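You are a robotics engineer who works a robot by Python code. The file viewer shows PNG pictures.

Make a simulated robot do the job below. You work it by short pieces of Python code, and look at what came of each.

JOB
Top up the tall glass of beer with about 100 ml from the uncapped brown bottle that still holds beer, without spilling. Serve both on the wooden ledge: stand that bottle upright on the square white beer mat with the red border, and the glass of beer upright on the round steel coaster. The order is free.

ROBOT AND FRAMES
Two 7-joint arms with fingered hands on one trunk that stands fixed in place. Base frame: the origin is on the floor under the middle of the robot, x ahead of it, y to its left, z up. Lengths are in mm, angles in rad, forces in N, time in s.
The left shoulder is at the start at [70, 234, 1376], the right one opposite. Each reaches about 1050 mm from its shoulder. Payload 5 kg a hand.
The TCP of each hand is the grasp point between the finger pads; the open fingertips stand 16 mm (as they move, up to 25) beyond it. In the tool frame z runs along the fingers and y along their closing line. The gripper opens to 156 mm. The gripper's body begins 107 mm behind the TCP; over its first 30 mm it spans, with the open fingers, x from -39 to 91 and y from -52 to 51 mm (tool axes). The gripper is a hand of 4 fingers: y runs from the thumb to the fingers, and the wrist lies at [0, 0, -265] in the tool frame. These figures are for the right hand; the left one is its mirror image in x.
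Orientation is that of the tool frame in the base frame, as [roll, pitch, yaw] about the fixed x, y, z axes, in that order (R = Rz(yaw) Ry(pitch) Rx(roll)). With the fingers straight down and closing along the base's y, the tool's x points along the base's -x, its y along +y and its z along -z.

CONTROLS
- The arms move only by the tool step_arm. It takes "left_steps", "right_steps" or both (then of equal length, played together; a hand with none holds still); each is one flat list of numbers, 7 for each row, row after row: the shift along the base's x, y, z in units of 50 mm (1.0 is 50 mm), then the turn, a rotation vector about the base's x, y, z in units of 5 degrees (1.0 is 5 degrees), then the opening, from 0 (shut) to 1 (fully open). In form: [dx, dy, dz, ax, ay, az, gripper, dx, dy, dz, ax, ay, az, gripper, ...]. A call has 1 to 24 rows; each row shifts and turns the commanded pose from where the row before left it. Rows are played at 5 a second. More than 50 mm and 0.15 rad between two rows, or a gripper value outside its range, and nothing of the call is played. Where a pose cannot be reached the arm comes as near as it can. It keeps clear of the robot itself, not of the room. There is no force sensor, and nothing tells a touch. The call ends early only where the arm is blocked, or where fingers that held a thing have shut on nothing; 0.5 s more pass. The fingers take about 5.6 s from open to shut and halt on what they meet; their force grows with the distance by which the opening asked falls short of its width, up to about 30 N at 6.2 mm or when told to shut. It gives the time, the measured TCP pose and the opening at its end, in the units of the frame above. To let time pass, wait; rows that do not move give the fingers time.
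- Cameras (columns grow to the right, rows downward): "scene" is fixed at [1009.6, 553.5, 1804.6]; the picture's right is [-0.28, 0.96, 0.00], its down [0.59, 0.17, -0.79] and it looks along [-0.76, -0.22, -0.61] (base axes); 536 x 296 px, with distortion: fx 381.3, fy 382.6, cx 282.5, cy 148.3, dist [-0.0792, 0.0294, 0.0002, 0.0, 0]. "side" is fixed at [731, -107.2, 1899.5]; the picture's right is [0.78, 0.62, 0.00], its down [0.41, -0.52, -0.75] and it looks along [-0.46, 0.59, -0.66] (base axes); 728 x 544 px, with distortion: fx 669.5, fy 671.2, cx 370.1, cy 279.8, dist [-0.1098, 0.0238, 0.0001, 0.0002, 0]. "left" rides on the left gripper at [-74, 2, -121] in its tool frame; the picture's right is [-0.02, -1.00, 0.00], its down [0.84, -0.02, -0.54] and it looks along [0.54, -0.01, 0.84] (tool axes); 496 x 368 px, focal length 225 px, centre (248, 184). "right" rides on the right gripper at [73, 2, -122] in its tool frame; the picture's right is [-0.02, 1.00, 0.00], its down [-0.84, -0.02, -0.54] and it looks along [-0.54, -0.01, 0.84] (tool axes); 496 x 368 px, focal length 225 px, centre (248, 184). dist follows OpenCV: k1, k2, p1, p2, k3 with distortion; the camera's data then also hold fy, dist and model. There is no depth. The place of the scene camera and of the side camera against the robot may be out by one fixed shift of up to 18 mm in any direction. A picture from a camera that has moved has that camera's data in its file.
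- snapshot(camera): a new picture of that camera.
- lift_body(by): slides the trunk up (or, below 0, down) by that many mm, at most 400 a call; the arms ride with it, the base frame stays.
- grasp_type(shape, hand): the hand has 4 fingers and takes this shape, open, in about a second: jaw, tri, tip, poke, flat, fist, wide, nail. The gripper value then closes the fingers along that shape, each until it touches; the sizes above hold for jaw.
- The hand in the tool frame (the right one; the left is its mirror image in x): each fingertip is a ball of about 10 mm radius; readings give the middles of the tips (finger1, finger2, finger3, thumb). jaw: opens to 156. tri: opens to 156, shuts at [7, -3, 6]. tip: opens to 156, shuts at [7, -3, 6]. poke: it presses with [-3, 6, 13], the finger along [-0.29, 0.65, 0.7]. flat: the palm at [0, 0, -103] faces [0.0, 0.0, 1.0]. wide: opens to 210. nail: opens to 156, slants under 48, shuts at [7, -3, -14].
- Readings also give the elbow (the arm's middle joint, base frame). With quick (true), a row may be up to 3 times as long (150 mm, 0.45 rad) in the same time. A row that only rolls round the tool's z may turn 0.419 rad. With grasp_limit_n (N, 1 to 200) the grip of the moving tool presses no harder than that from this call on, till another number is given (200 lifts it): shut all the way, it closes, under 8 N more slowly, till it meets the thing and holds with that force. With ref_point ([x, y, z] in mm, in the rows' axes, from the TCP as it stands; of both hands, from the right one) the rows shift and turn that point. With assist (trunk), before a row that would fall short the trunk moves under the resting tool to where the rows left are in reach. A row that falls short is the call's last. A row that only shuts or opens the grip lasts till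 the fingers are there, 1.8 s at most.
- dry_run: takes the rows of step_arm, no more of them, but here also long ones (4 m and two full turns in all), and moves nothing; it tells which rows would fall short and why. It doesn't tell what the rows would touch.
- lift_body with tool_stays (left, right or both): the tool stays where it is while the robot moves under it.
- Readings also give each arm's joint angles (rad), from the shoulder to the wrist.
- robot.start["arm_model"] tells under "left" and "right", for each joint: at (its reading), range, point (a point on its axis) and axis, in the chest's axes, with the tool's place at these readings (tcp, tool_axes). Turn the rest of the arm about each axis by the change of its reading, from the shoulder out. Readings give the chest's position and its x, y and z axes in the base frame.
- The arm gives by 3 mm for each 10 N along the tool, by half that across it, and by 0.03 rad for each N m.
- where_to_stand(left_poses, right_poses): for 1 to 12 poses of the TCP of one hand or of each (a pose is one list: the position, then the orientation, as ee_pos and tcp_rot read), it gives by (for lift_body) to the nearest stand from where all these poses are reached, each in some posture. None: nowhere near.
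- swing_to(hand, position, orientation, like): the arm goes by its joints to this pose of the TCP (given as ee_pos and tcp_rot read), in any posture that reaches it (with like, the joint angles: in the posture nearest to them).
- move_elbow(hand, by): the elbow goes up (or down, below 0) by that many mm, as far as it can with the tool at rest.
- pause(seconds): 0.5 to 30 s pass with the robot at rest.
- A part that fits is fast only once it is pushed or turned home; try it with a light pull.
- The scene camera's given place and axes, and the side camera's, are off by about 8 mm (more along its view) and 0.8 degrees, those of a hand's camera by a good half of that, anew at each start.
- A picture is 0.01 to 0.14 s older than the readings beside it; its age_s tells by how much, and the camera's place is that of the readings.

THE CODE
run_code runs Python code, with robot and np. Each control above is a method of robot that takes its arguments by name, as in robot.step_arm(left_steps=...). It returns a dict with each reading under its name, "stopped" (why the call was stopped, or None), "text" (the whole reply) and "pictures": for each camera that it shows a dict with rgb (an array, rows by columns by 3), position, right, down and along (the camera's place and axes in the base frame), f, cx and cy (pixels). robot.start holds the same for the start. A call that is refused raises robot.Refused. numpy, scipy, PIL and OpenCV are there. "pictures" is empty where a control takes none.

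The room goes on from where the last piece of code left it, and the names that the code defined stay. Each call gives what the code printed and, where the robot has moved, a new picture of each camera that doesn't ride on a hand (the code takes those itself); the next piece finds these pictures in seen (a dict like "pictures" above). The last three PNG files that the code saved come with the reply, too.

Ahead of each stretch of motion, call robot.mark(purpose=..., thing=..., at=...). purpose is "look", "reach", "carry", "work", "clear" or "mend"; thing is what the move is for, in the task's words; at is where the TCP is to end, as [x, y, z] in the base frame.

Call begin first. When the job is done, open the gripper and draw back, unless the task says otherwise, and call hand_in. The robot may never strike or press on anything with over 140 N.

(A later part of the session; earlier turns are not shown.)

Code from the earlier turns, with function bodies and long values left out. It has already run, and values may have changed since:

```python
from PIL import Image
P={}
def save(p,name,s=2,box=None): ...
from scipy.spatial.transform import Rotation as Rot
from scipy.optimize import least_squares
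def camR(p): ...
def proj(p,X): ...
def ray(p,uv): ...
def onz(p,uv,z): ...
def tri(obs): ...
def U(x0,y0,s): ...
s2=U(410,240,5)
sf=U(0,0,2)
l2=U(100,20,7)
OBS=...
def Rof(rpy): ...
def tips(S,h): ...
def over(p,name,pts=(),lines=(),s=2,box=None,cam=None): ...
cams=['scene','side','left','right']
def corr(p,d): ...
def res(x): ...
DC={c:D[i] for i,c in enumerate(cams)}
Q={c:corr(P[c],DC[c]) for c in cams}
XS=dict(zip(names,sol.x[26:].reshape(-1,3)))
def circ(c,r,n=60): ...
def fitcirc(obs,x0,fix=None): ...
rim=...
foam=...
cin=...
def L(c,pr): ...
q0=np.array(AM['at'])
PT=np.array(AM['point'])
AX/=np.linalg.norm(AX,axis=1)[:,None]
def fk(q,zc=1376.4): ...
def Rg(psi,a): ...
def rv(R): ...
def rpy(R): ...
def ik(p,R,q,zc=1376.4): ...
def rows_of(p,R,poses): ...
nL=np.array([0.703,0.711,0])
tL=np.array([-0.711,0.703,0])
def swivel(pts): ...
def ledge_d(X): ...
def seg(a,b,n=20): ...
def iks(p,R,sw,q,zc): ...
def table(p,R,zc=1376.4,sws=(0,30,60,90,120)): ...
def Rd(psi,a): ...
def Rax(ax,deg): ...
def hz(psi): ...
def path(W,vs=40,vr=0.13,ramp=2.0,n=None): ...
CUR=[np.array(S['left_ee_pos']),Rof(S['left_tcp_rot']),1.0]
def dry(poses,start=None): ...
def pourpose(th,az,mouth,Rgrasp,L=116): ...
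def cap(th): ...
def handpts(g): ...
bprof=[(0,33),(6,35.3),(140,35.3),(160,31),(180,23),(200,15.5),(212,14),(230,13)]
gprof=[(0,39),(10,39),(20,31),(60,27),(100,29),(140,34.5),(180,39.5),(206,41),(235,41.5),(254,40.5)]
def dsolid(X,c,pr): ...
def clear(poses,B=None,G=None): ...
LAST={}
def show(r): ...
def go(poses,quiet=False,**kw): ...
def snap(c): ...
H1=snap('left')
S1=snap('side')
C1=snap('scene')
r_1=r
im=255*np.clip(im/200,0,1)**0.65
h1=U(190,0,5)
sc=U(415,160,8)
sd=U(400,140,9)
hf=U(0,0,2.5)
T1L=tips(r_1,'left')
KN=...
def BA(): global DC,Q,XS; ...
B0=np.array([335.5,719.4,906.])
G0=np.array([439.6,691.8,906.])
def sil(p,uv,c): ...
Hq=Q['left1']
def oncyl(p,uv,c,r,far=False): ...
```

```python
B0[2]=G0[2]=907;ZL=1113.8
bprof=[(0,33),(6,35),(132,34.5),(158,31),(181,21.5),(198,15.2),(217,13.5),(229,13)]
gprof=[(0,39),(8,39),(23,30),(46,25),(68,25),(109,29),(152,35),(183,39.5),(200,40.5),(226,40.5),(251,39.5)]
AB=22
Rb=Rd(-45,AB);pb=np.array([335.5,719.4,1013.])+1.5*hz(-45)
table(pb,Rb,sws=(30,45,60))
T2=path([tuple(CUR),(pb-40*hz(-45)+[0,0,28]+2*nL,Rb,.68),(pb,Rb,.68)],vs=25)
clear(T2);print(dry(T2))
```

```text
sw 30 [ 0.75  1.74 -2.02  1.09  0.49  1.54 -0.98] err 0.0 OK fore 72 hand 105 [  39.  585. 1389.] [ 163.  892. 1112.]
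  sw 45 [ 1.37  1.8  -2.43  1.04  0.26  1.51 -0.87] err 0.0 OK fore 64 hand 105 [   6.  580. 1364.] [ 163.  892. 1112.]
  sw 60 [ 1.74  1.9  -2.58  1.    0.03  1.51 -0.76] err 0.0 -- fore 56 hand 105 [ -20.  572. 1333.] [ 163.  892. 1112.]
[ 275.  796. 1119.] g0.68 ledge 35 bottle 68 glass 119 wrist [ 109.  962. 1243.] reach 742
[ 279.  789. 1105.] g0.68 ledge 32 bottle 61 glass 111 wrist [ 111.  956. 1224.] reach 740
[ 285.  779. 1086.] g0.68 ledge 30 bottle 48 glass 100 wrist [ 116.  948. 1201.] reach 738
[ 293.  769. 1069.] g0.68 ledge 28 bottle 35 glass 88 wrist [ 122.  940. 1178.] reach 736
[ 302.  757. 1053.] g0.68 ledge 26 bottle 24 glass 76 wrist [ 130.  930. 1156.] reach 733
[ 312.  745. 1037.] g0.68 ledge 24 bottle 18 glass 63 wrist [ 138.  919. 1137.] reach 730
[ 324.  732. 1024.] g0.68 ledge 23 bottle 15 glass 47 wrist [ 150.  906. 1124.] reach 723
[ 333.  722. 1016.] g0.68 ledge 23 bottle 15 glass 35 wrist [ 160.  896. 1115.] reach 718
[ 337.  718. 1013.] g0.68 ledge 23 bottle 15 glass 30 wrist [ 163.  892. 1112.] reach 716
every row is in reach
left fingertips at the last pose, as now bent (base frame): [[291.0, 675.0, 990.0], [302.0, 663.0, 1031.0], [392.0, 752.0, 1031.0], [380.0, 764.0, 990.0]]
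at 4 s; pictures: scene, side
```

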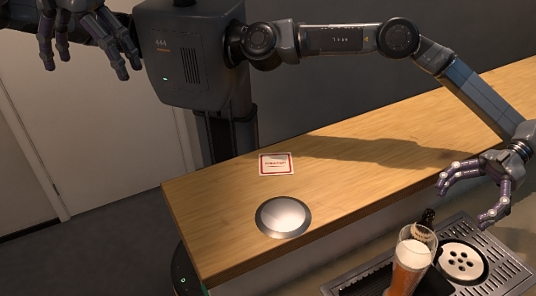

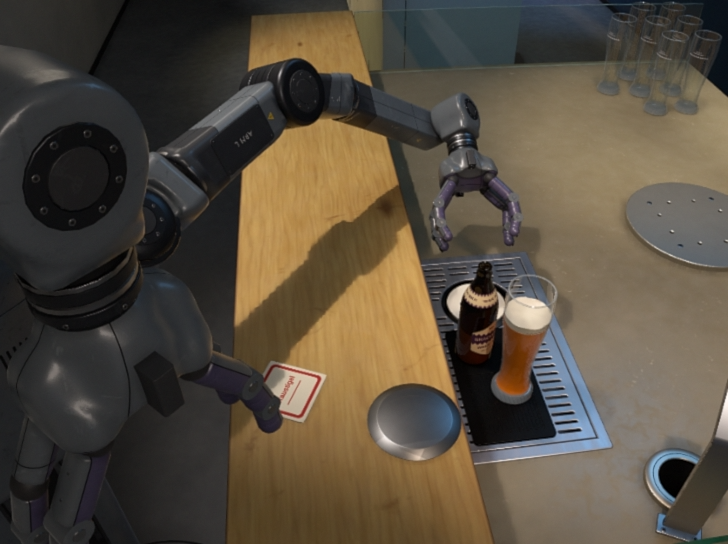

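```python
AB=25
Rb=Rd(-45,AB);pb=np.array([335.5,719.4,1014.])+1.5*hz(-45)
T2=path([tuple(CUR),(pb-40*hz(-45)+[0,0,28]+2*nL,Rb,.68),(pb,Rb,.66)],vs=25)
r=go(T2)
H2=snap('left');S2=snap('side')
over(H2,'a.png',tips(r,'left'),lines=L(B0,bprof),s=2.5)
over(S2,'b.png',s=5,box=(380,160,600,420))
```

```text
t: 6.4
left_ee_pos: [318.3, 747.3, 1034.3]
left_tcp_rot: [-3.096, -1.12, -0.817]
left_gripper_width: 102.1
left_shape: jaw
left_fingertips: [[-21.9, 60.9, 5.9], [22.2, 61.2, 6.1], [22.6, -60.7, 6.3], [-22.3, -61.1, 6.1]]
left_joint angles: [0.813, 1.805, -2.037, 1.054, 0.398, 1.536, -0.934]
left_elbow: [20.6, 583.1, 1399.6]
right_ee_pos: [451.8, 6.9, 1478.8]
right_tcp_rot: [-3.141, 0.0, -3.141]
right_gripper_width: 155.8
right_shape: jaw
right_fingertips: [[21.7, 86.6, 5.8], [-21.9, 86.5, 5.4], [-22.1, -87.2, 6.4], [21.8, -87.1, 5.7]]
right_joint angles: [2.082, 0.466, -1.192, 1.777, 2.206, -2.011, -0.023]
right_elbow: [353.3, -362.9, 1544.1]
left joints allow a turn about the tool's z of: [2.094, -4.014]
trunk travel left (down, up): [-763.0, 177.0]
chest position: [-0.2, 1.0, 1375.0]
chest axes: [[1.0, -0.0004, -0.0003], [0.0004, 1.0, -0.0006], [0.0003, 0.0006, 1.0]]
stopped in row 9 (left hand): the arm was blocked; the commanded pose is now the measured one
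t 6.4 stop stopped in row 9 (left hand): the arm was blocked; the commanded pose is now the measured one pos [318.3, 747.3, 1034.3] err [-18.3  29.   20.3] roterr deg [ 1.38 -0.23  0.55] w 102.1
 q [ 0.813  1.805 -2.037  1.054  0.398  1.536 -0.934] elbow [20.6, 583.1, 1399.6] sw 34 chest [-0.2, 1.0, 1375.0] fore 97
 tips [[-21.9, 60.9, 5.9], [22.2, 61.2, 6.1], [22.6, -60.7, 6.3], [-22.3, -61.1, 6.1]]
at 6 s; pictures: scene, side, a.png, b.png
```

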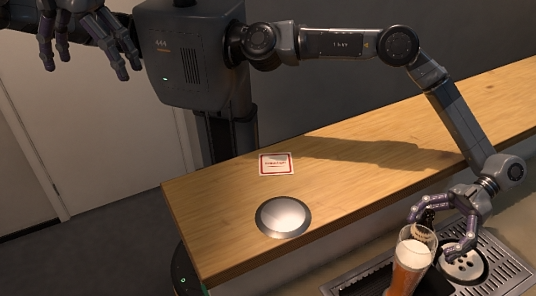

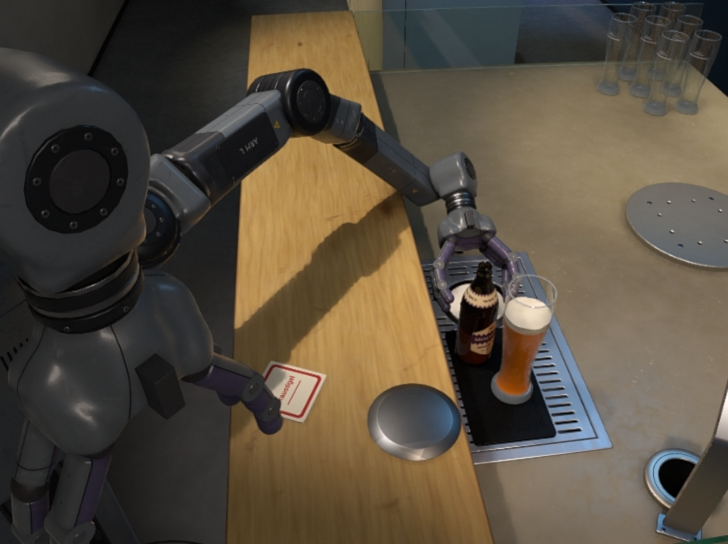

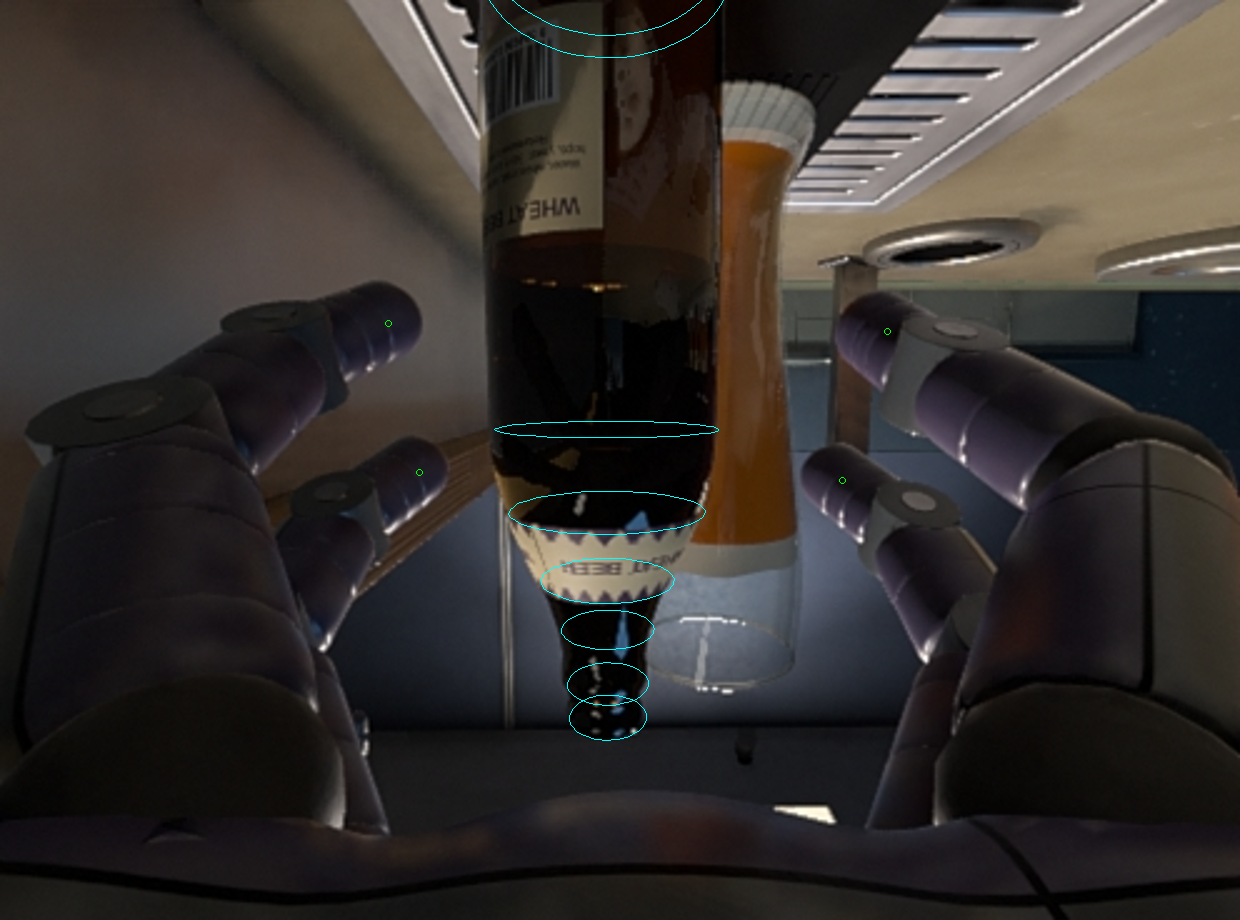

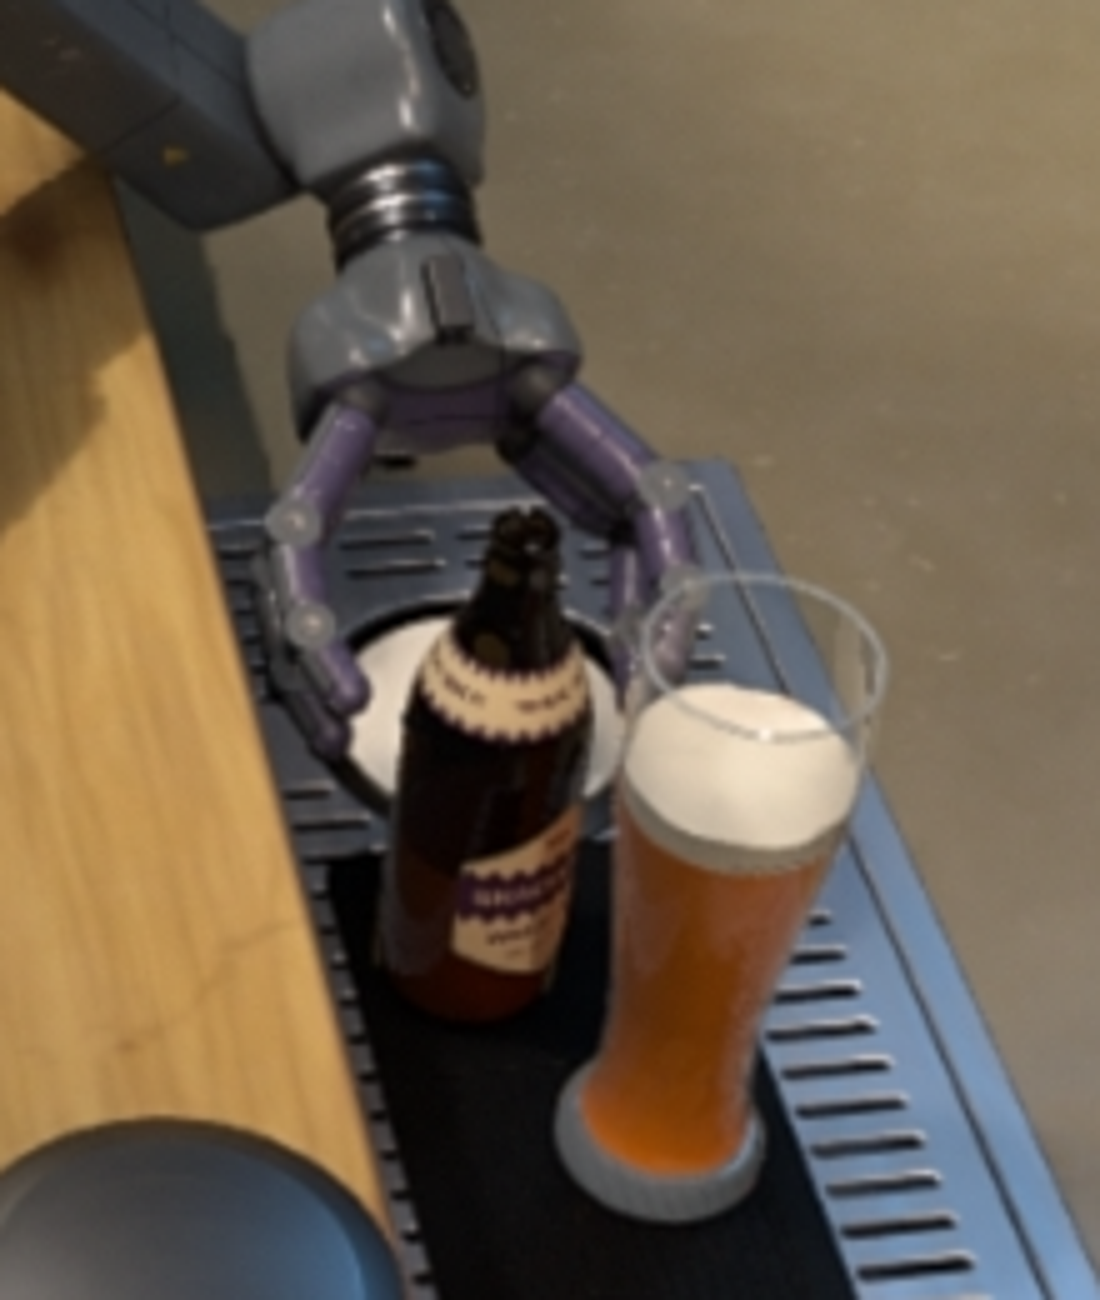

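```python
r_2=r
CUR[:]=[np.array(r['left_ee_pos']),Rof(r['left_tcp_rot']),.66]
def frames(q,zc=1376.4):
    R=np.eye(3);t=np.zeros(3);pts=[];ax=[]
    for i in range(7):
        pts.append(R@PT[i]+t);ax.append(R@AX[i])
        Ri=Rot.from_rotvec(AX[i]*(q[i]-q0[i])).as_matrix()
        t=t+R@(PT[i]-Ri@PT[i]);R=R@Ri
    return np.array(pts)+[0,0,zc],np.array(ax)
C2=snap('scene')
def armlines(r):
    pts,ax=frames(np.array(r['left_joint angles']),r['chest position'][2])
    return [seg(pts[1],pts[3]),seg(pts[3],pts[4]),seg(pts[4],pts[4]-350*ax[4]),seg(pts[5]-100*ax[5],pts[5]+100*ax[5]),seg(pts[5],pts[6])],pts,ax
Ls,pts,ax=armlines(r_2)
d=pts[5]-pts[4];print(d@ax[4],d@ax[5],d@np.cross(ax[4],ax[5]),ax[4],ax[5])
edge=seg(641.5*nL+300*tL,641.5*nL+700*tL)+[0,0,ZL]
over(S2,'a.png',pts[3:],Ls+[edge],s=5,box=(280,70,520,260));over(C2,'b.png',pts[3:],Ls+[edge],s=5,box=(370,10,536,230))
over(S1,'c.png',armlines(r_1)[1][3:],armlines(r_1)[0],s=5,box=(260,50,520,200))
def ledge_d(X):
    X=np.atleast_2d(X);n=X@nL;dn=np.maximum(np.maximum(n-641.5,310-n),0);dz=np.maximum(X[:,2]-ZL,0);return np.hypot(dn,dz)
print(ledge_d(seg(pts[4],pts[4]+(d@ax[4])*ax[4],30)).round())
```

```text
-287.3775017952357 -67.78308788729878 -0.012949393636522751 [-0.19686366 -0.66099826  0.72410358] [-0.74016853 -0.38410335 -0.55191952]
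[209. 202. 194. 187. 180. 173. 166. 159. 151. 144. 137. 130. 123. 115. 108. 101.  94.  87.  80.  72.  65.  58.  52.  47.  44.  42.  43.  45.  49.  55.]
at 6 s; pictures: a.png, b.png, c.png
```

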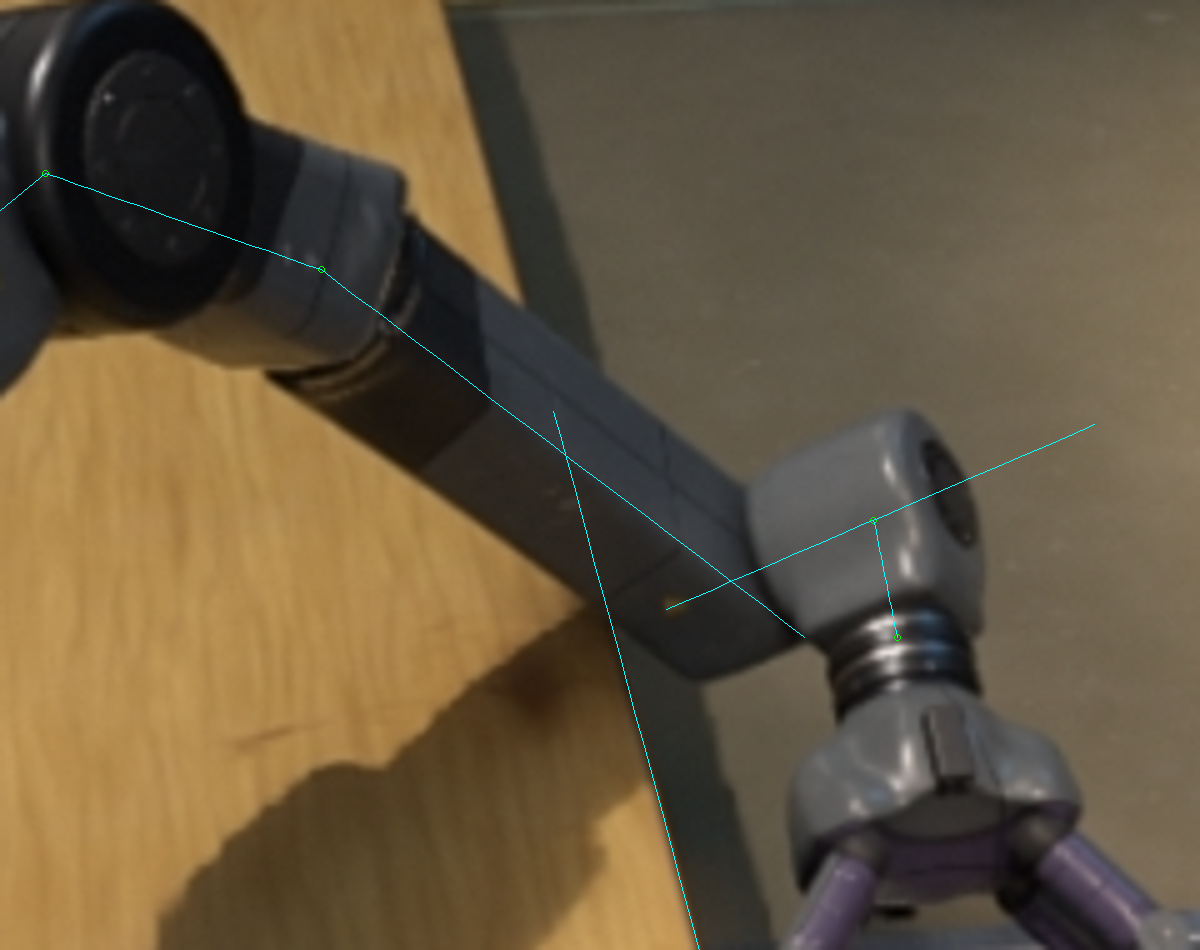

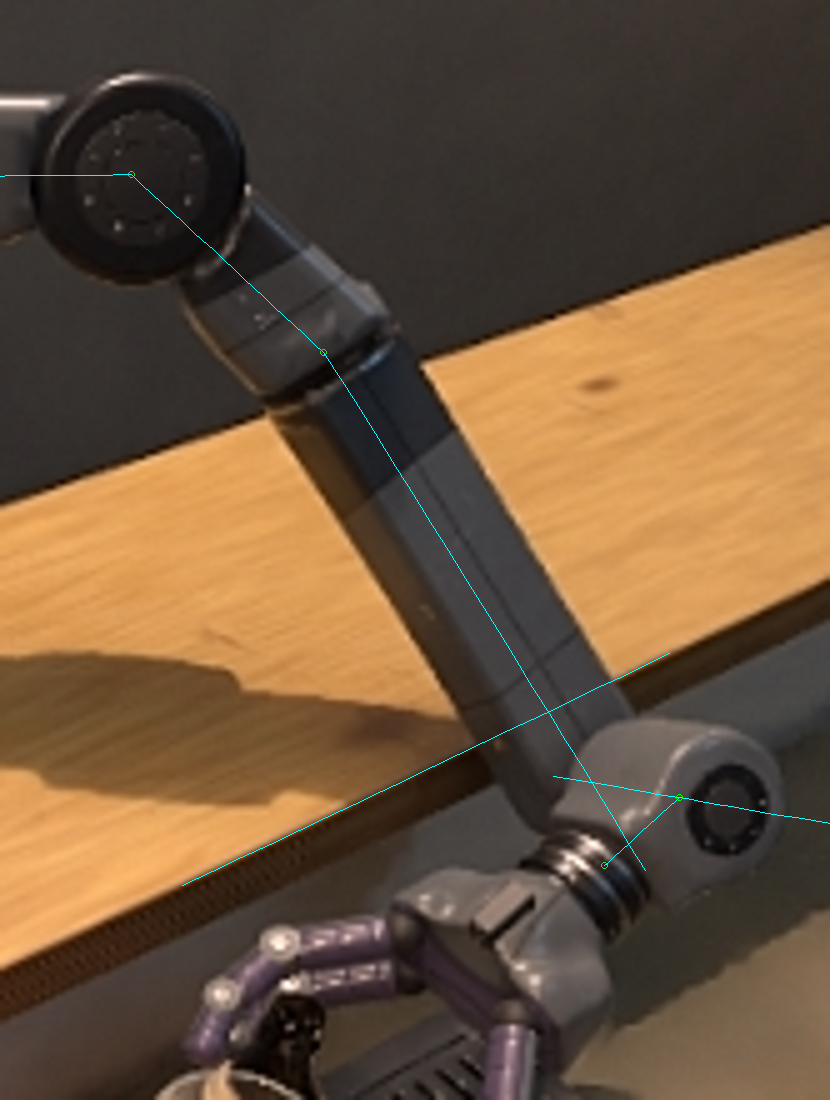

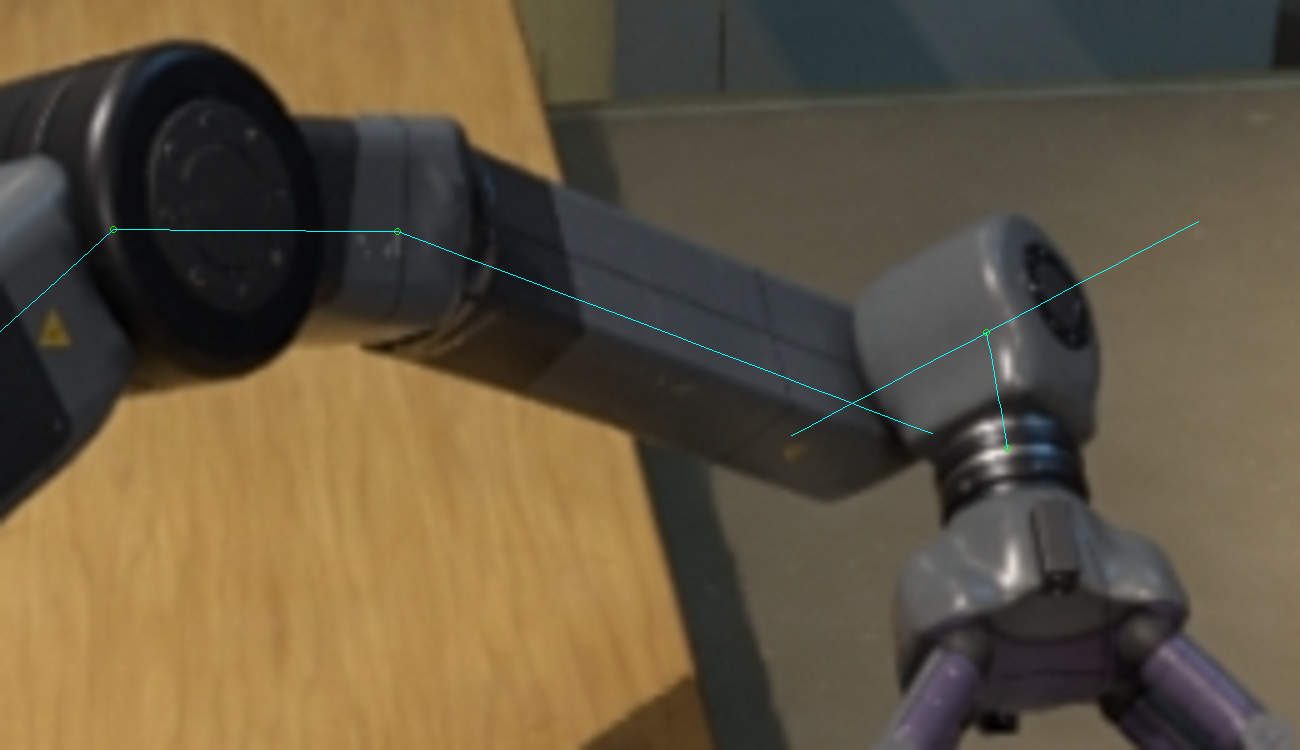

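```python
def fore(q,zc=1376.4):
    pts,ax=frames(q,zc);return seg(pts[4],pts[4]-295*ax[4],60)
def show(r):
    q=np.array(r['left_joint angles']);pts=fk(q,r['chest position'][2])[2]
    print('t',r['t'],'stop',r['stopped'],'pos',r['left_ee_pos'],'err',(np.array(r['left_ee_pos'])-CUR[0]).round(1),'roterr deg',np.degrees(rv(Rof(r['left_tcp_rot'])@CUR[1].T)).round(2),'w',r['left_gripper_width'])
    print(' q',q,'elbow',r['left_elbow'],'sw %.0f'%swivel(pts),'chest',r['chest position'],'fore gap %.0f'%(ledge_d(fore(q,r['chest position'][2])).min()-43))
    print(' tips',r['left_fingertips'])
qn=np.array(r_2['left_joint angles'])
def ev(p,R,sw,zc=1376.4,q=None):
    q,e=iks(p,R,sw,qn if q is None else q,zc);return q,e,ledge_d(fore(q,zc)).min()-43
for psi in(-45,-50,-55,-60):
    for a in(25,29,33):
        p=np.array([335.5,719.4,1020.])+1.5*hz(psi);R=Rd(psi,a)
        o=[ev(p,R,sw) for sw in(20,34,50)]
        H=handpts(.62);X=p+H[:,:3]@R.T
        print(psi,a,'gap',[round(x[2]) for x in o],o[1][0].round(2),'hand ledge %.0f glass %.0f'%((ledge_d(X)-H[:,3]).min(),(dsolid(X,G0,gprof)-H[:,3]).min()))
```

```text
-45 25 gap [-9, -13, -18] [ 0.79  1.79 -2.    1.13  0.4   1.48 -0.94] hand ledge 28 glass 28
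-45 29 gap [1, -2, -6] [ 0.68  1.83 -1.89  1.18  0.36  1.41 -0.92] hand ledge 28 glass 27
-45 33 gap [10, 9, 6] [ 0.61  1.87 -1.8   1.23  0.32  1.34 -0.9 ] hand ledge 28 glass 27
-50 25 gap [8, 3, -4] [ 0.74  1.73 -1.97  1.03  0.37  1.57 -0.95] hand ledge 31 glass 23
-50 29 gap [17, 14, 8] [ 0.62  1.78 -1.83  1.09  0.32  1.5  -0.93] hand ledge 30 glass 22
-50 33 gap [27, 24, 19] [ 0.54  1.82 -1.74  1.15  0.28  1.43 -0.92] hand ledge 30 glass 22
-55 25 gap [23, 17, 9] [ 0.63  1.67 -1.88  0.92  0.34  1.66 -0.97] hand ledge 32 glass 18
-55 29 gap [33, 28, 21] [ 0.5   1.72 -1.73  0.99  0.29  1.59 -0.96] hand ledge 32 glass 18
-55 33 gap [42, 39, 32] [ 0.44  1.77 -1.65  1.06  0.25  1.51 -0.94] hand ledge 32 glass 17
-60 25 gap [37, 31, 22] [ 0.06  1.61 -1.34  0.81  0.33  1.76 -0.99] hand ledge 31 glass 14
-60 29 gap [47, 42, 33] [ 0.23  1.67 -1.48  0.89  0.27  1.67 -0.98] hand ledge 31 glass 13
-60 33 gap [57, 52, 45] [ 0.26  1.72 -1.49  0.97  0.22  1.59 -0.97] hand ledge 31 glass 12
at 6 s; pictures: none, as the robot has not moved
```

```python
AB=29;PSB=-56
Rb=Rd(PSB,AB);pb=np.array([335.2,719.0,1019.])+1.5*hz(PSB)
T3=path([tuple(CUR),(pb-22*hz(PSB)+[0,0,14],Rd(-54,29),.6),(pb,Rb,.58)],vs=15,vr=0.07,ramp=1.5)
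clear(T3);print([round(ev(p,R,36)[2]) for p,R,g in T3]);print(dry(T3))
```

```text
[ 318.  747. 1034.] g0.65 ledge 32 bottle 9 glass 59 wrist [ 151.  915. 1151.] reach 723
[ 320.  744. 1034.] g0.63 ledge 35 bottle 10 glass 51 wrist [ 165.  920. 1156.] reach 728
[ 322.  738. 1033.] g0.61 ledge 37 bottle 10 glass 42 wrist [ 180.  923. 1160.] reach 731
[ 328.  730. 1030.] g0.59 ledge 36 bottle 9 glass 31 wrist [ 194.  919. 1158.] reach 731
[ 334.  721. 1022.] g0.58 ledge 35 bottle 7 glass 21 wrist [ 203.  912. 1150.] reach 728
[ 336.  718. 1019.] g0.58 ledge 34 bottle 7 glass 17 wrist [ 206.  910. 1147.] reach 727
[3, 17, 29, 34, 30, 29]
every row is in reach
left fingertips at the last pose, as now bent (base frame): [[280.0, 686.0, 998.0], [292.0, 669.0, 1037.0], [393.0, 737.0, 1036.0], [381.0, 754.0, 998.0]]
at 6 s; pictures: scene, side
```

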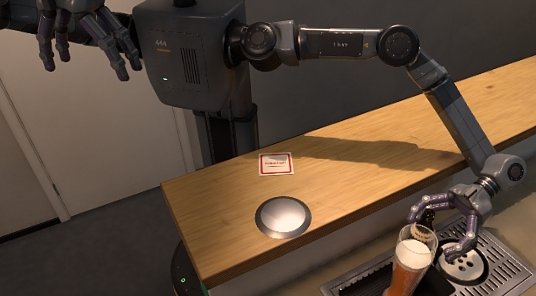

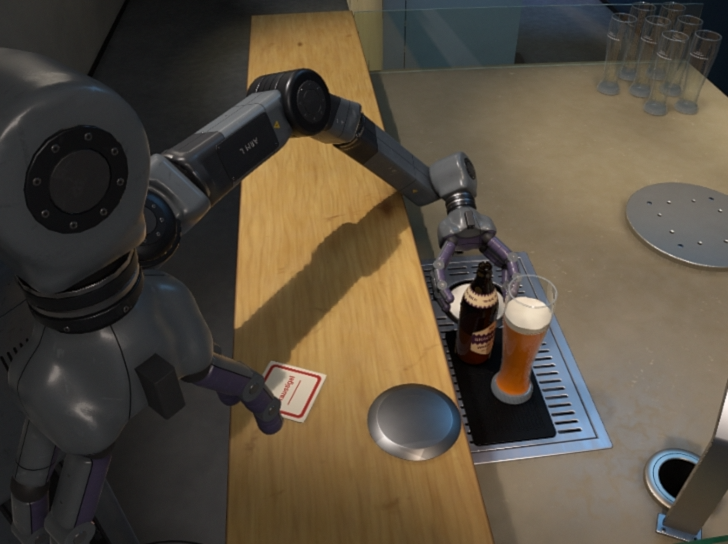

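```python
robot.mark(purpose='mend',thing='uncapped brown bottle',at=pb.tolist())
T3=[(p,R,max(g,.61)) for p,R,g in T3]
r=go(T3);r_3=r
H3=snap('left');S3=snap('side')
over(H3,'a.png',tips(r,'left'),lines=L(B0,bprof),s=2.5)
over(S3,'b.png',s=4,box=(360,130,600,420))
```

```text
t 7.9 stop None pos [333.5, 716.6, 1018.2] err [-2.5 -1.2 -0.8] roterr deg [-0.05 -0.06 -0.18] w 93.8
 q [ 0.794  1.723 -1.948  0.972  0.208  1.597 -0.93 ] elbow [45.2, 587.4, 1383.7] sw 39 chest [1.6, 0.8, 1376.1] fore gap 26
 tips [[-22.4, 57.1, 7.1], [21.7, 57.1, 5.7], [21.2, -57.5, 6.2], [-22.1, -56.6, 6.5]]
at 8 s; pictures: scene, side, a.png, b.png
```

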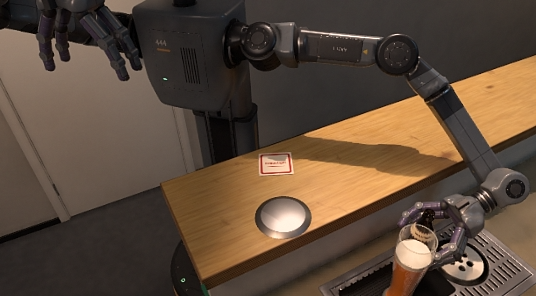

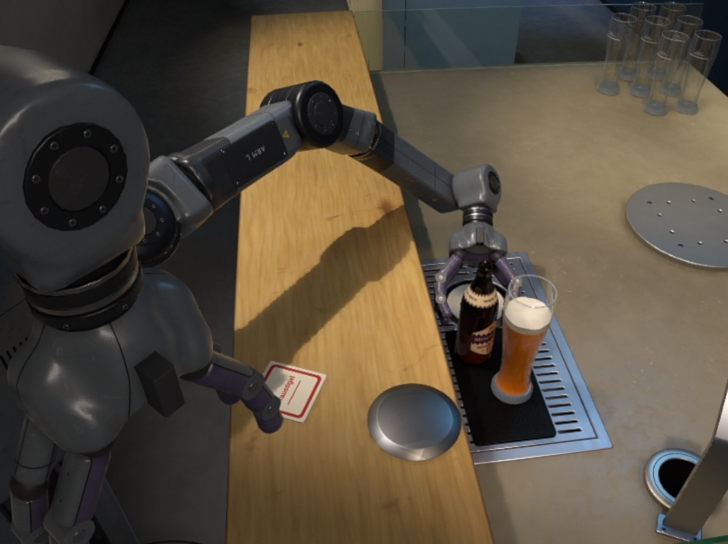

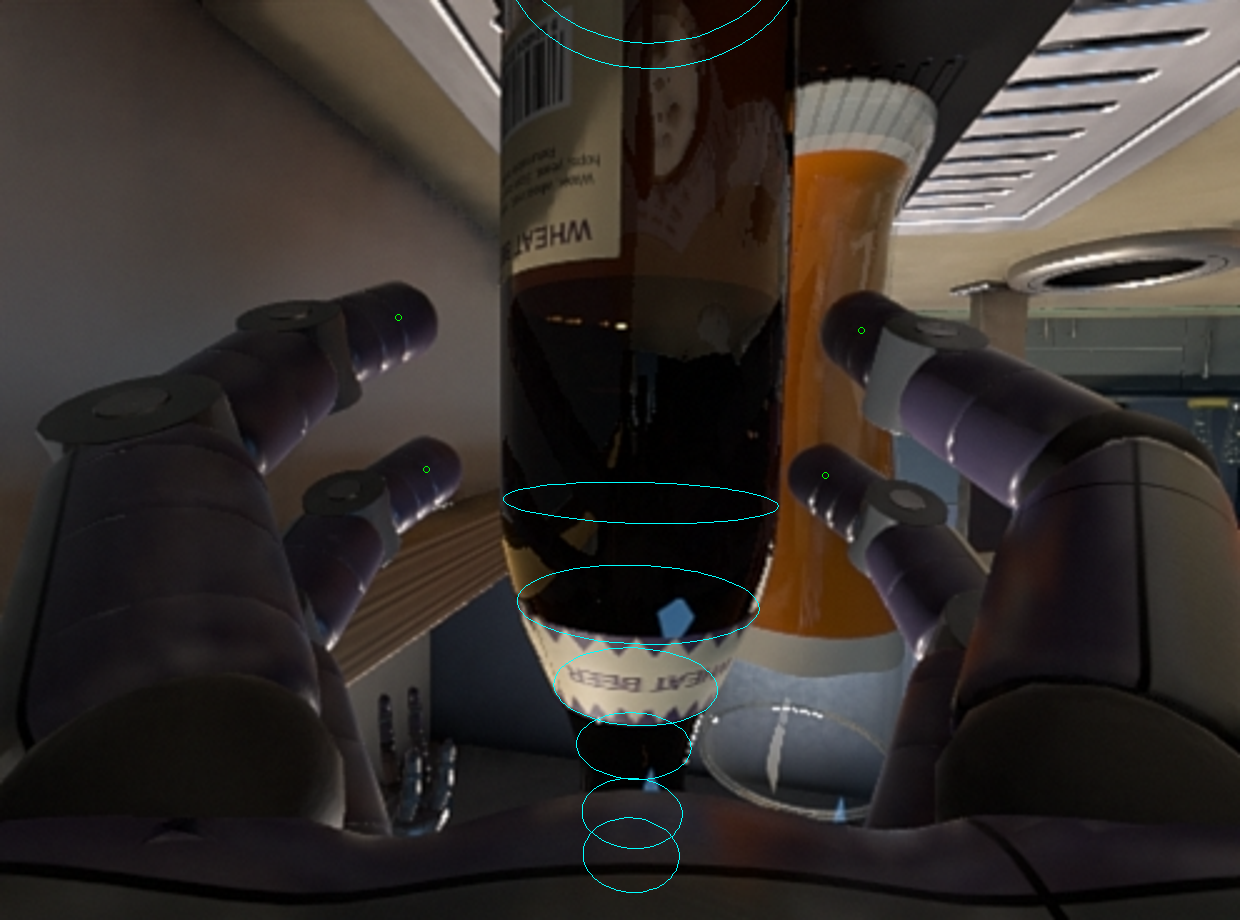

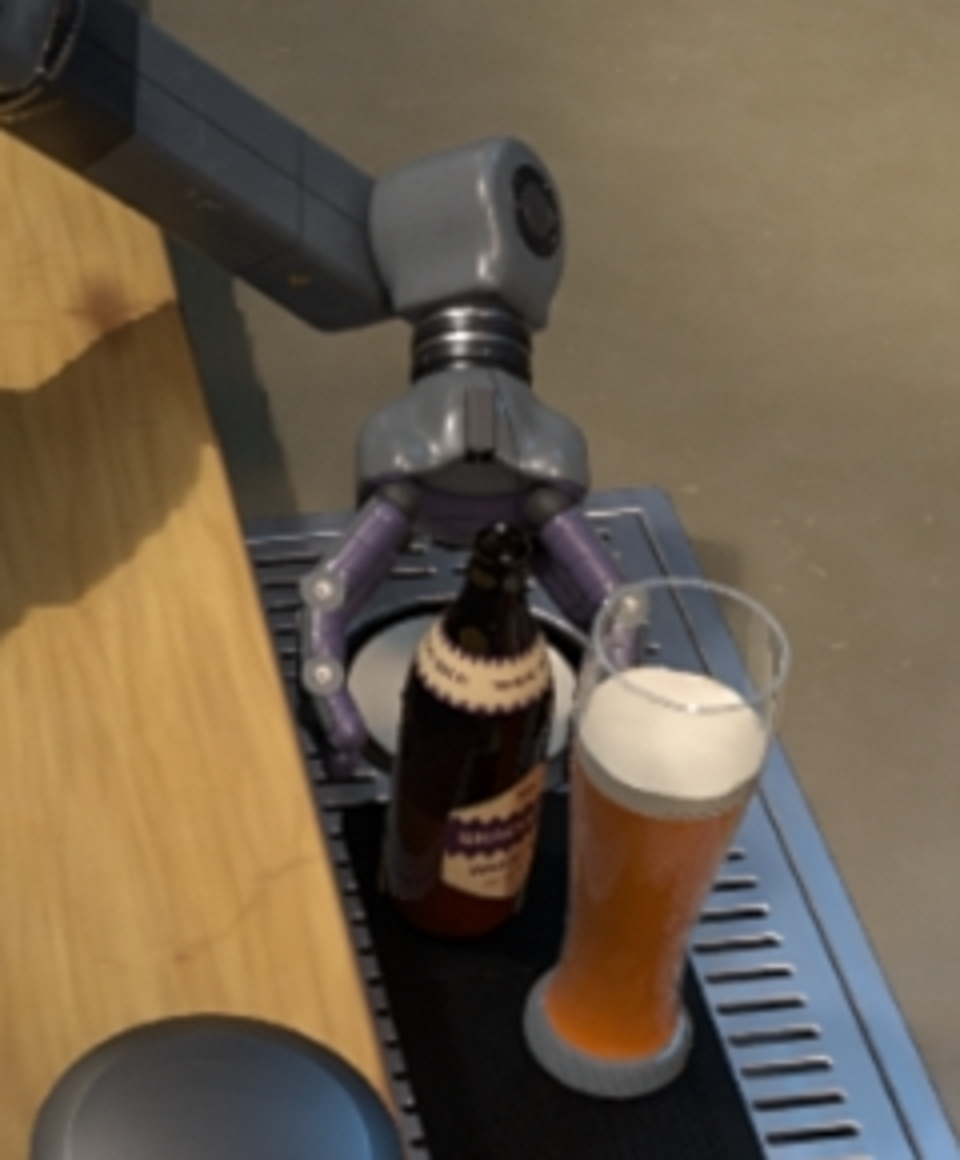

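```python
CUR[0]=np.array(r['left_ee_pos'])
pb=CUR[0]+3.2*hz(PSB+90)
robot.mark(purpose='reach',thing='uncapped brown bottle',at=pb.tolist())
r=go([(pb,Rb,.54),(pb,Rb,0.0)]);r_4=r
H4=snap('left');S4=snap('side');C4=snap('scene')
over(H4,'a.png',tips(r,'left'),lines=L(B0,bprof),s=2.5)
over(S4,'b.png',lines=L(B0,bprof[-1:]),s=6,box=(420,220,580,420))
```

```text
t 10.0 stop None pos [337.7, 718.2, 1019.3] err [ 1.5 -0.2  1.1] roterr deg [ 0.2  -0.02 -0.21] w 57.1
 q [ 0.794  1.717 -1.941  0.962  0.204  1.595 -0.925] elbow [45.8, 586.0, 1382.3] sw 40 chest [1.4, 0.6, 1376.1] fore gap 29
 tips [[-22.5, 39.9, 6.3], [21.4, 34.6, 4.9], [22.1, -33.8, 5.1], [-21.7, -38.3, 6.4]]
at 10 s; pictures: scene, side, a.png, b.png
```

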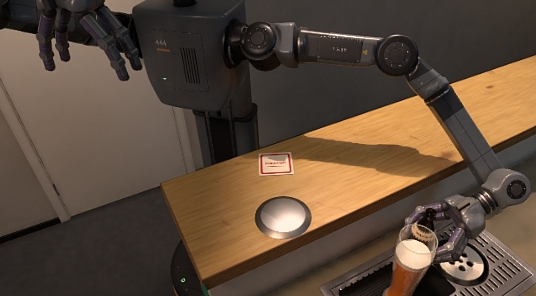

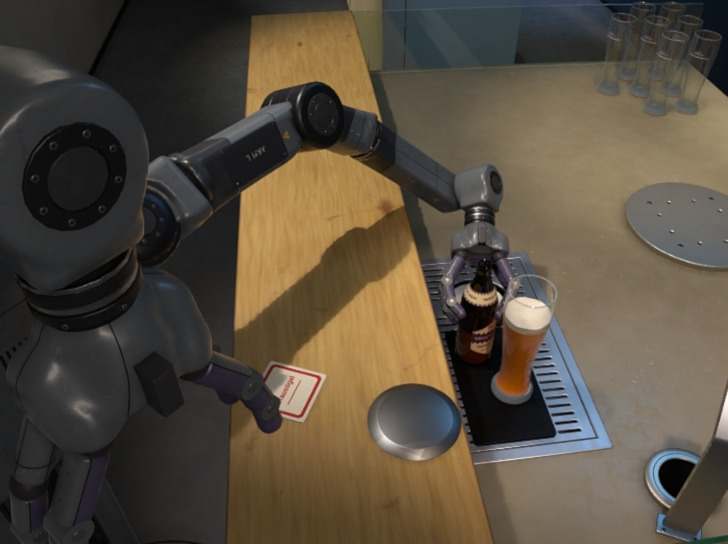

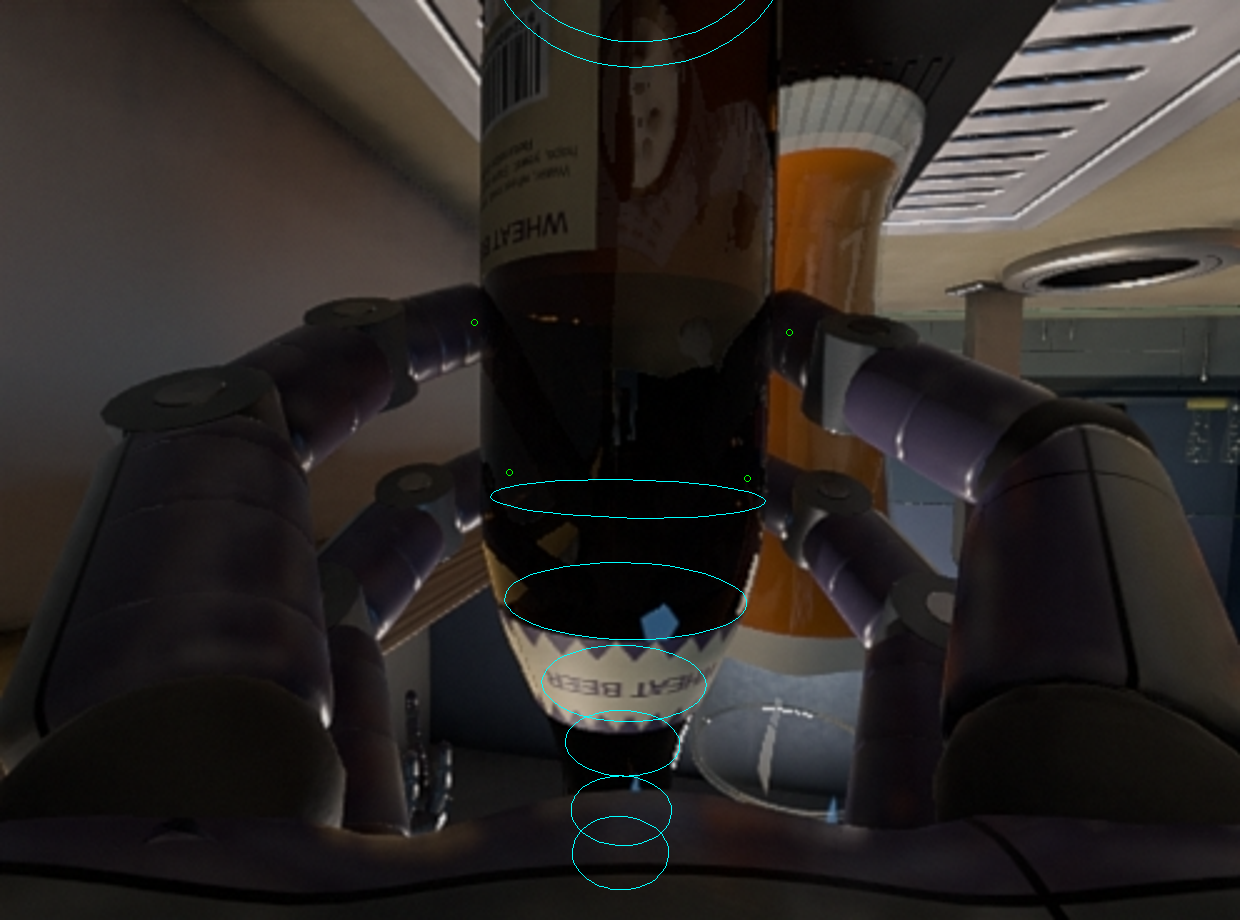

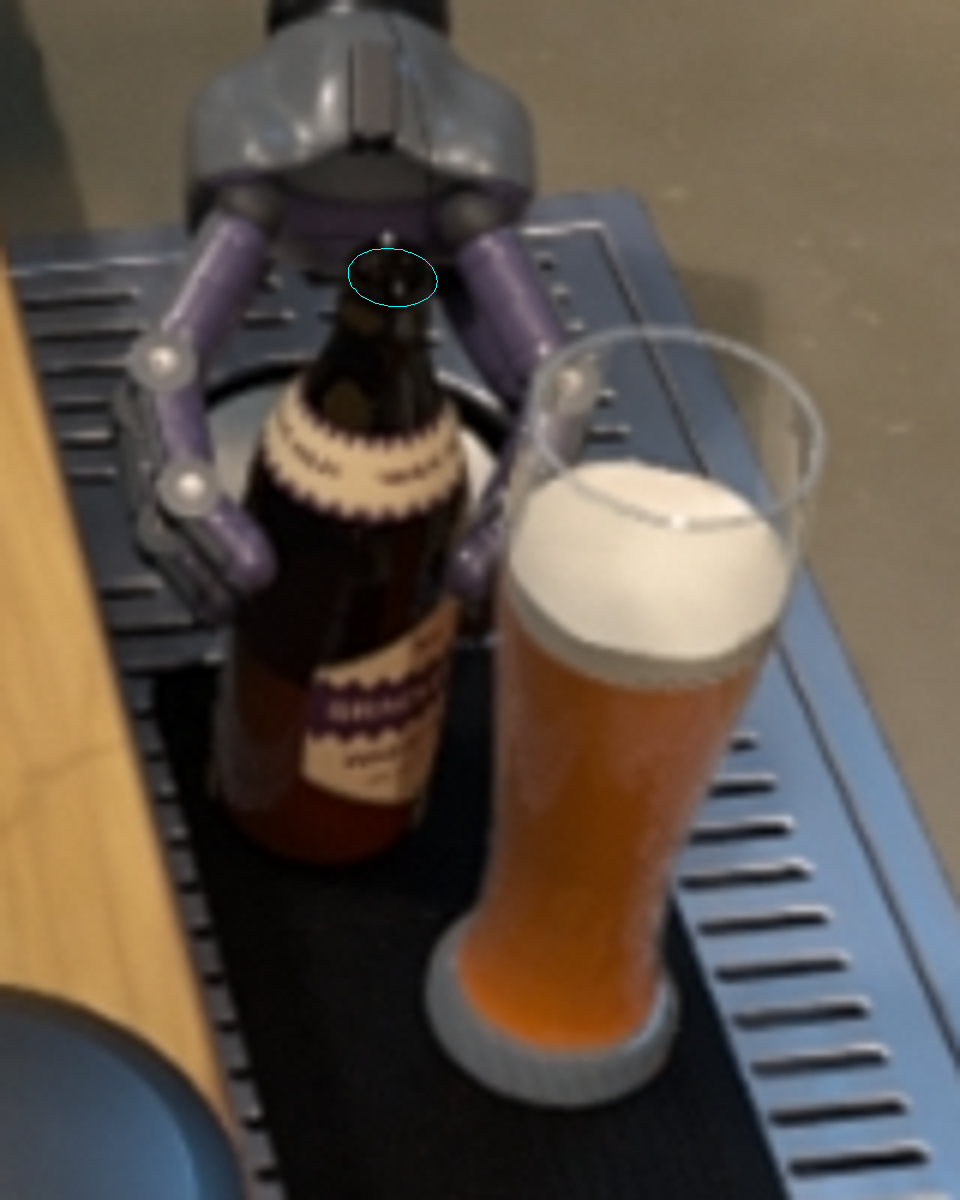

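```python
pg=np.array(r_4['left_ee_pos']);Rgm=Rof(r_4['left_tcp_rot'])
CUR[0]=pg.copy()
m_t=Rgm.T@(np.array([334.3,721.2,1136.2])-pg);u_t=Rgm.T@np.array([0,0,1.]);print(m_t,u_t)
def bcirc(p,R,pr=None,n=36):
    u=R@u_t;m=p+R@m_t;e1=np.cross(u,R[:,1]);e1/=np.linalg.norm(e1);e2=np.cross(u,e1);a=np.linspace(0,2*np.pi,n)[:,None]
    return [m+(h-229)*u+r*(np.cos(a)*e1+np.sin(a)*e2) for h,r in (pr or bprof)]
bfine=[(h,np.interp(h,*np.array(bprof).T)) for h in np.r_[np.arange(0,229,6),229]]
def check(poses,sw=42,G=None):
    G=G0 if G is None else G;q=np.array(LAST['r']['left_joint angles'])
    for p,R,g in poses:
        H=handpts(.45);X=p+H[:,:3]@R.T;Bp=np.vstack(bcirc(p,R,bfine));q,e,fg=ev(p,R,sw,q=q)
        print(p.round(),'tilt %.0f'%np.degrees(np.arccos((R@u_t)[2])),'mouth',(p+R@m_t).round(),'hand: L%.0f G%.0f'%((ledge_d(X)-H[:,3]).min(),(dsolid(X,G,gprof)-H[:,3]).min()),'bottle: L%.0f G%.0f'%(ledge_d(Bp).min(),dsolid(Bp,G,gprof).min()),'fore %.0f e%.0f'%(fg,e),q.round(2))
AZ=-125;PSP=-55
RIM=np.array([439.6,691.8,1157.8])
def Rp(th,psi=None,az=None): return Rax(hz((AZ if az is None else az)+90),th)@Rd(PSP if psi is None else psi,AB)
def pp(th,back,up,g=0.):
    R=Rp(th);return RIM-back*hz(AZ)+[0,0,up]-R@m_t,R,g
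W4=[tuple(CUR),(pg+[0,4,70],Rp(0,-54),0),(np.array([372,775,1155.]),Rp(18,-46),0),(np.array([450,805,1178.]),Rp(45,-48),0),pp(74,15,38)]
T4=path(W4,vs=26,vr=0.09,ramp=2.5);check(T4);print(len(T4),dry(T4[:24]))
check([pp(80,14,32),pp(86,14,28),pp(92,14,26)])
```

```text
[ 99.95905533   0.89542937 -60.77462846] [ 0.87333148 -0.00223719 -0.48712126]
[ 338.  718. 1024.] tilt 0 mouth [ 334.  722. 1141.] hand: L46 G19 bottle: L71 G35 fore 31 e0 [ 0.91  1.72 -2.01  0.96  0.17  1.6  -0.9 ]
[ 338.  719. 1039.] tilt 0 mouth [ 334.  722. 1156.] hand: L46 G17 bottle: L71 G39 fore 40 e0 [ 0.82  1.76 -1.91  0.99  0.17  1.59 -0.89]
[ 338.  720. 1064.] tilt 0 mouth [ 334.  723. 1181.] hand: L47 G15 bottle: L72 G36 fore 55 e0 [ 0.72  1.81 -1.8   1.04  0.17  1.59 -0.86]
[ 338.  722. 1088.] tilt 0 mouth [ 334.  725. 1205.] hand: L49 G15 bottle: L74 G36 fore 71 e0 [ 0.67  1.86 -1.73  1.08  0.18  1.59 -0.83]
[ 341.  730. 1109.] tilt 4 mouth [ 332.  726. 1225.] hand: L56 G18 bottle: L81 G35 fore 81 e0 [ 0.65  1.93 -1.7   1.15  0.2   1.53 -0.87]
[ 349.  744. 1127.] tilt 8 mouth [ 334.  733. 1242.] hand: L73 G26 bottle: L98 G34 fore 95 e0 [ 0.63  1.96 -1.66  1.18  0.24  1.48 -0.9 ]
[ 359.  760. 1142.] tilt 13 mouth [ 340.  742. 1256.] hand: L92 G37 bottle: L119 G35 fore 108 e0 [ 0.6   1.99 -1.63  1.18  0.28  1.44 -0.93]
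[ 370.  774. 1154.] tilt 17 mouth [ 346.  748. 1265.] hand: L110 G44 bottle: L138 G37 fore 115 e0 [ 0.59  2.01 -1.61  1.2   0.32  1.38 -0.98]
[ 382.  782. 1161.] tilt 22 mouth [ 353.  748. 1269.] hand: L124 G37 bottle: L152 G37 fore 122 e0 [ 0.57  2.02 -1.58  1.22  0.35  1.34 -1.05]
[ 396.  789. 1167.] tilt 27 mouth [ 362.  748. 1271.] hand: L137 G30 bottle: L166 G37 fore 129 e0 [ 0.54  2.02 -1.55  1.22  0.37  1.3  -1.12]
[ 411.  796. 1172.] tilt 32 mouth [ 372.  748. 1271.] hand: L150 G24 bottle: L181 G38 fore 135 e0 [ 0.51  2.02 -1.51  1.23  0.4   1.25 -1.19]
[ 426.  801. 1175.] tilt 37 mouth [ 382.  747. 1269.] hand: L162 G21 bottle: L192 G39 fore 139 e0 [ 0.49  2.02 -1.48  1.24  0.44  1.21 -1.27]
[ 441.  804. 1178.] tilt 41 mouth [ 393.  744. 1265.] hand: L173 G20 bottle: L202 G40 fore 139 e0 [ 0.47  2.02 -1.45  1.27  0.48  1.16 -1.36]
[ 454.  805. 1178.] tilt 46 mouth [ 401.  738. 1259.] hand: L180 G20 bottle: L207 G39 fore 138 e0 [ 0.46  2.02 -1.43  1.3   0.51  1.1  -1.45]
[ 466.  805. 1178.] tilt 51 mouth [ 410.  733. 1251.] hand: L187 G22 bottle: L204 G37 fore 136 e0 [ 0.44  2.03 -1.4   1.33  0.54  1.05 -1.54]
[ 477.  804. 1176.] tilt 56 mouth [ 419.  727. 1242.] hand: L189 G26 bottle: L201 G34 fore 134 e0 [ 0.43  2.03 -1.38  1.36  0.57  1.   -1.65]
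[ 488.  803. 1174.] tilt 61 mouth [ 427.  722. 1232.] hand: L188 G30 bottle: L197 G31 fore 130 e0 [ 0.42  2.03 -1.37  1.39  0.61  0.94 -1.75]
[ 499.  801. 1171.] tilt 65 mouth [ 435.  716. 1220.] hand: L183 G33 bottle: L193 G27 fore 124 e0 [ 0.41  2.03 -1.35  1.43  0.66  0.89 -1.87]
[ 509.  797. 1167.] tilt 70 mouth [ 442.  710. 1207.] hand: L175 G34 bottle: L188 G21 fore 116 e0 [ 0.41  2.03 -1.34  1.47  0.71  0.84 -2.  ]
[ 515.  794. 1164.] tilt 73 mouth [ 447.  706. 1199.] hand: L169 G33 bottle: L185 G15 fore 110 e0 [ 0.4   2.03 -1.33  1.49  0.75  0.81 -2.08]
[ 516.  793. 1163.] tilt 74 mouth [ 448.  704. 1196.] hand: L167 G32 bottle: L184 G13 fore 108 e0 [ 0.4   2.03 -1.33  1.5   0.77  0.8  -2.11]
21 every row is in reach
left fingertips at the last pose, as now bent (base frame): [[506.0, 813.0, 1123.0], [502.0, 770.0, 1133.0], [531.0, 771.0, 1193.0], [540.0, 814.0, 1194.0]]
[ 517.  795. 1169.] tilt 80 mouth [ 448.  703. 1190.] hand: L157 G37 bottle: L182 G12 fore 99 e0 [ 0.43  2.04 -1.35  1.55  0.86  0.78 -2.29]
[ 518.  796. 1177.] tilt 86 mouth [ 448.  703. 1186.] hand: L148 G41 bottle: L182 G12 fore 92 e0 [ 0.46  2.05 -1.37  1.59  0.95  0.76 -2.46]
[ 519.  796. 1187.] tilt 92 mouth [ 448.  703. 1184.] hand: L141 G44 bottle: L182 G13 fore 86 e0 [ 0.48  2.07 -1.38  1.63  1.04  0.76 -2.63]
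at 10 s; pictures: scene, side
```

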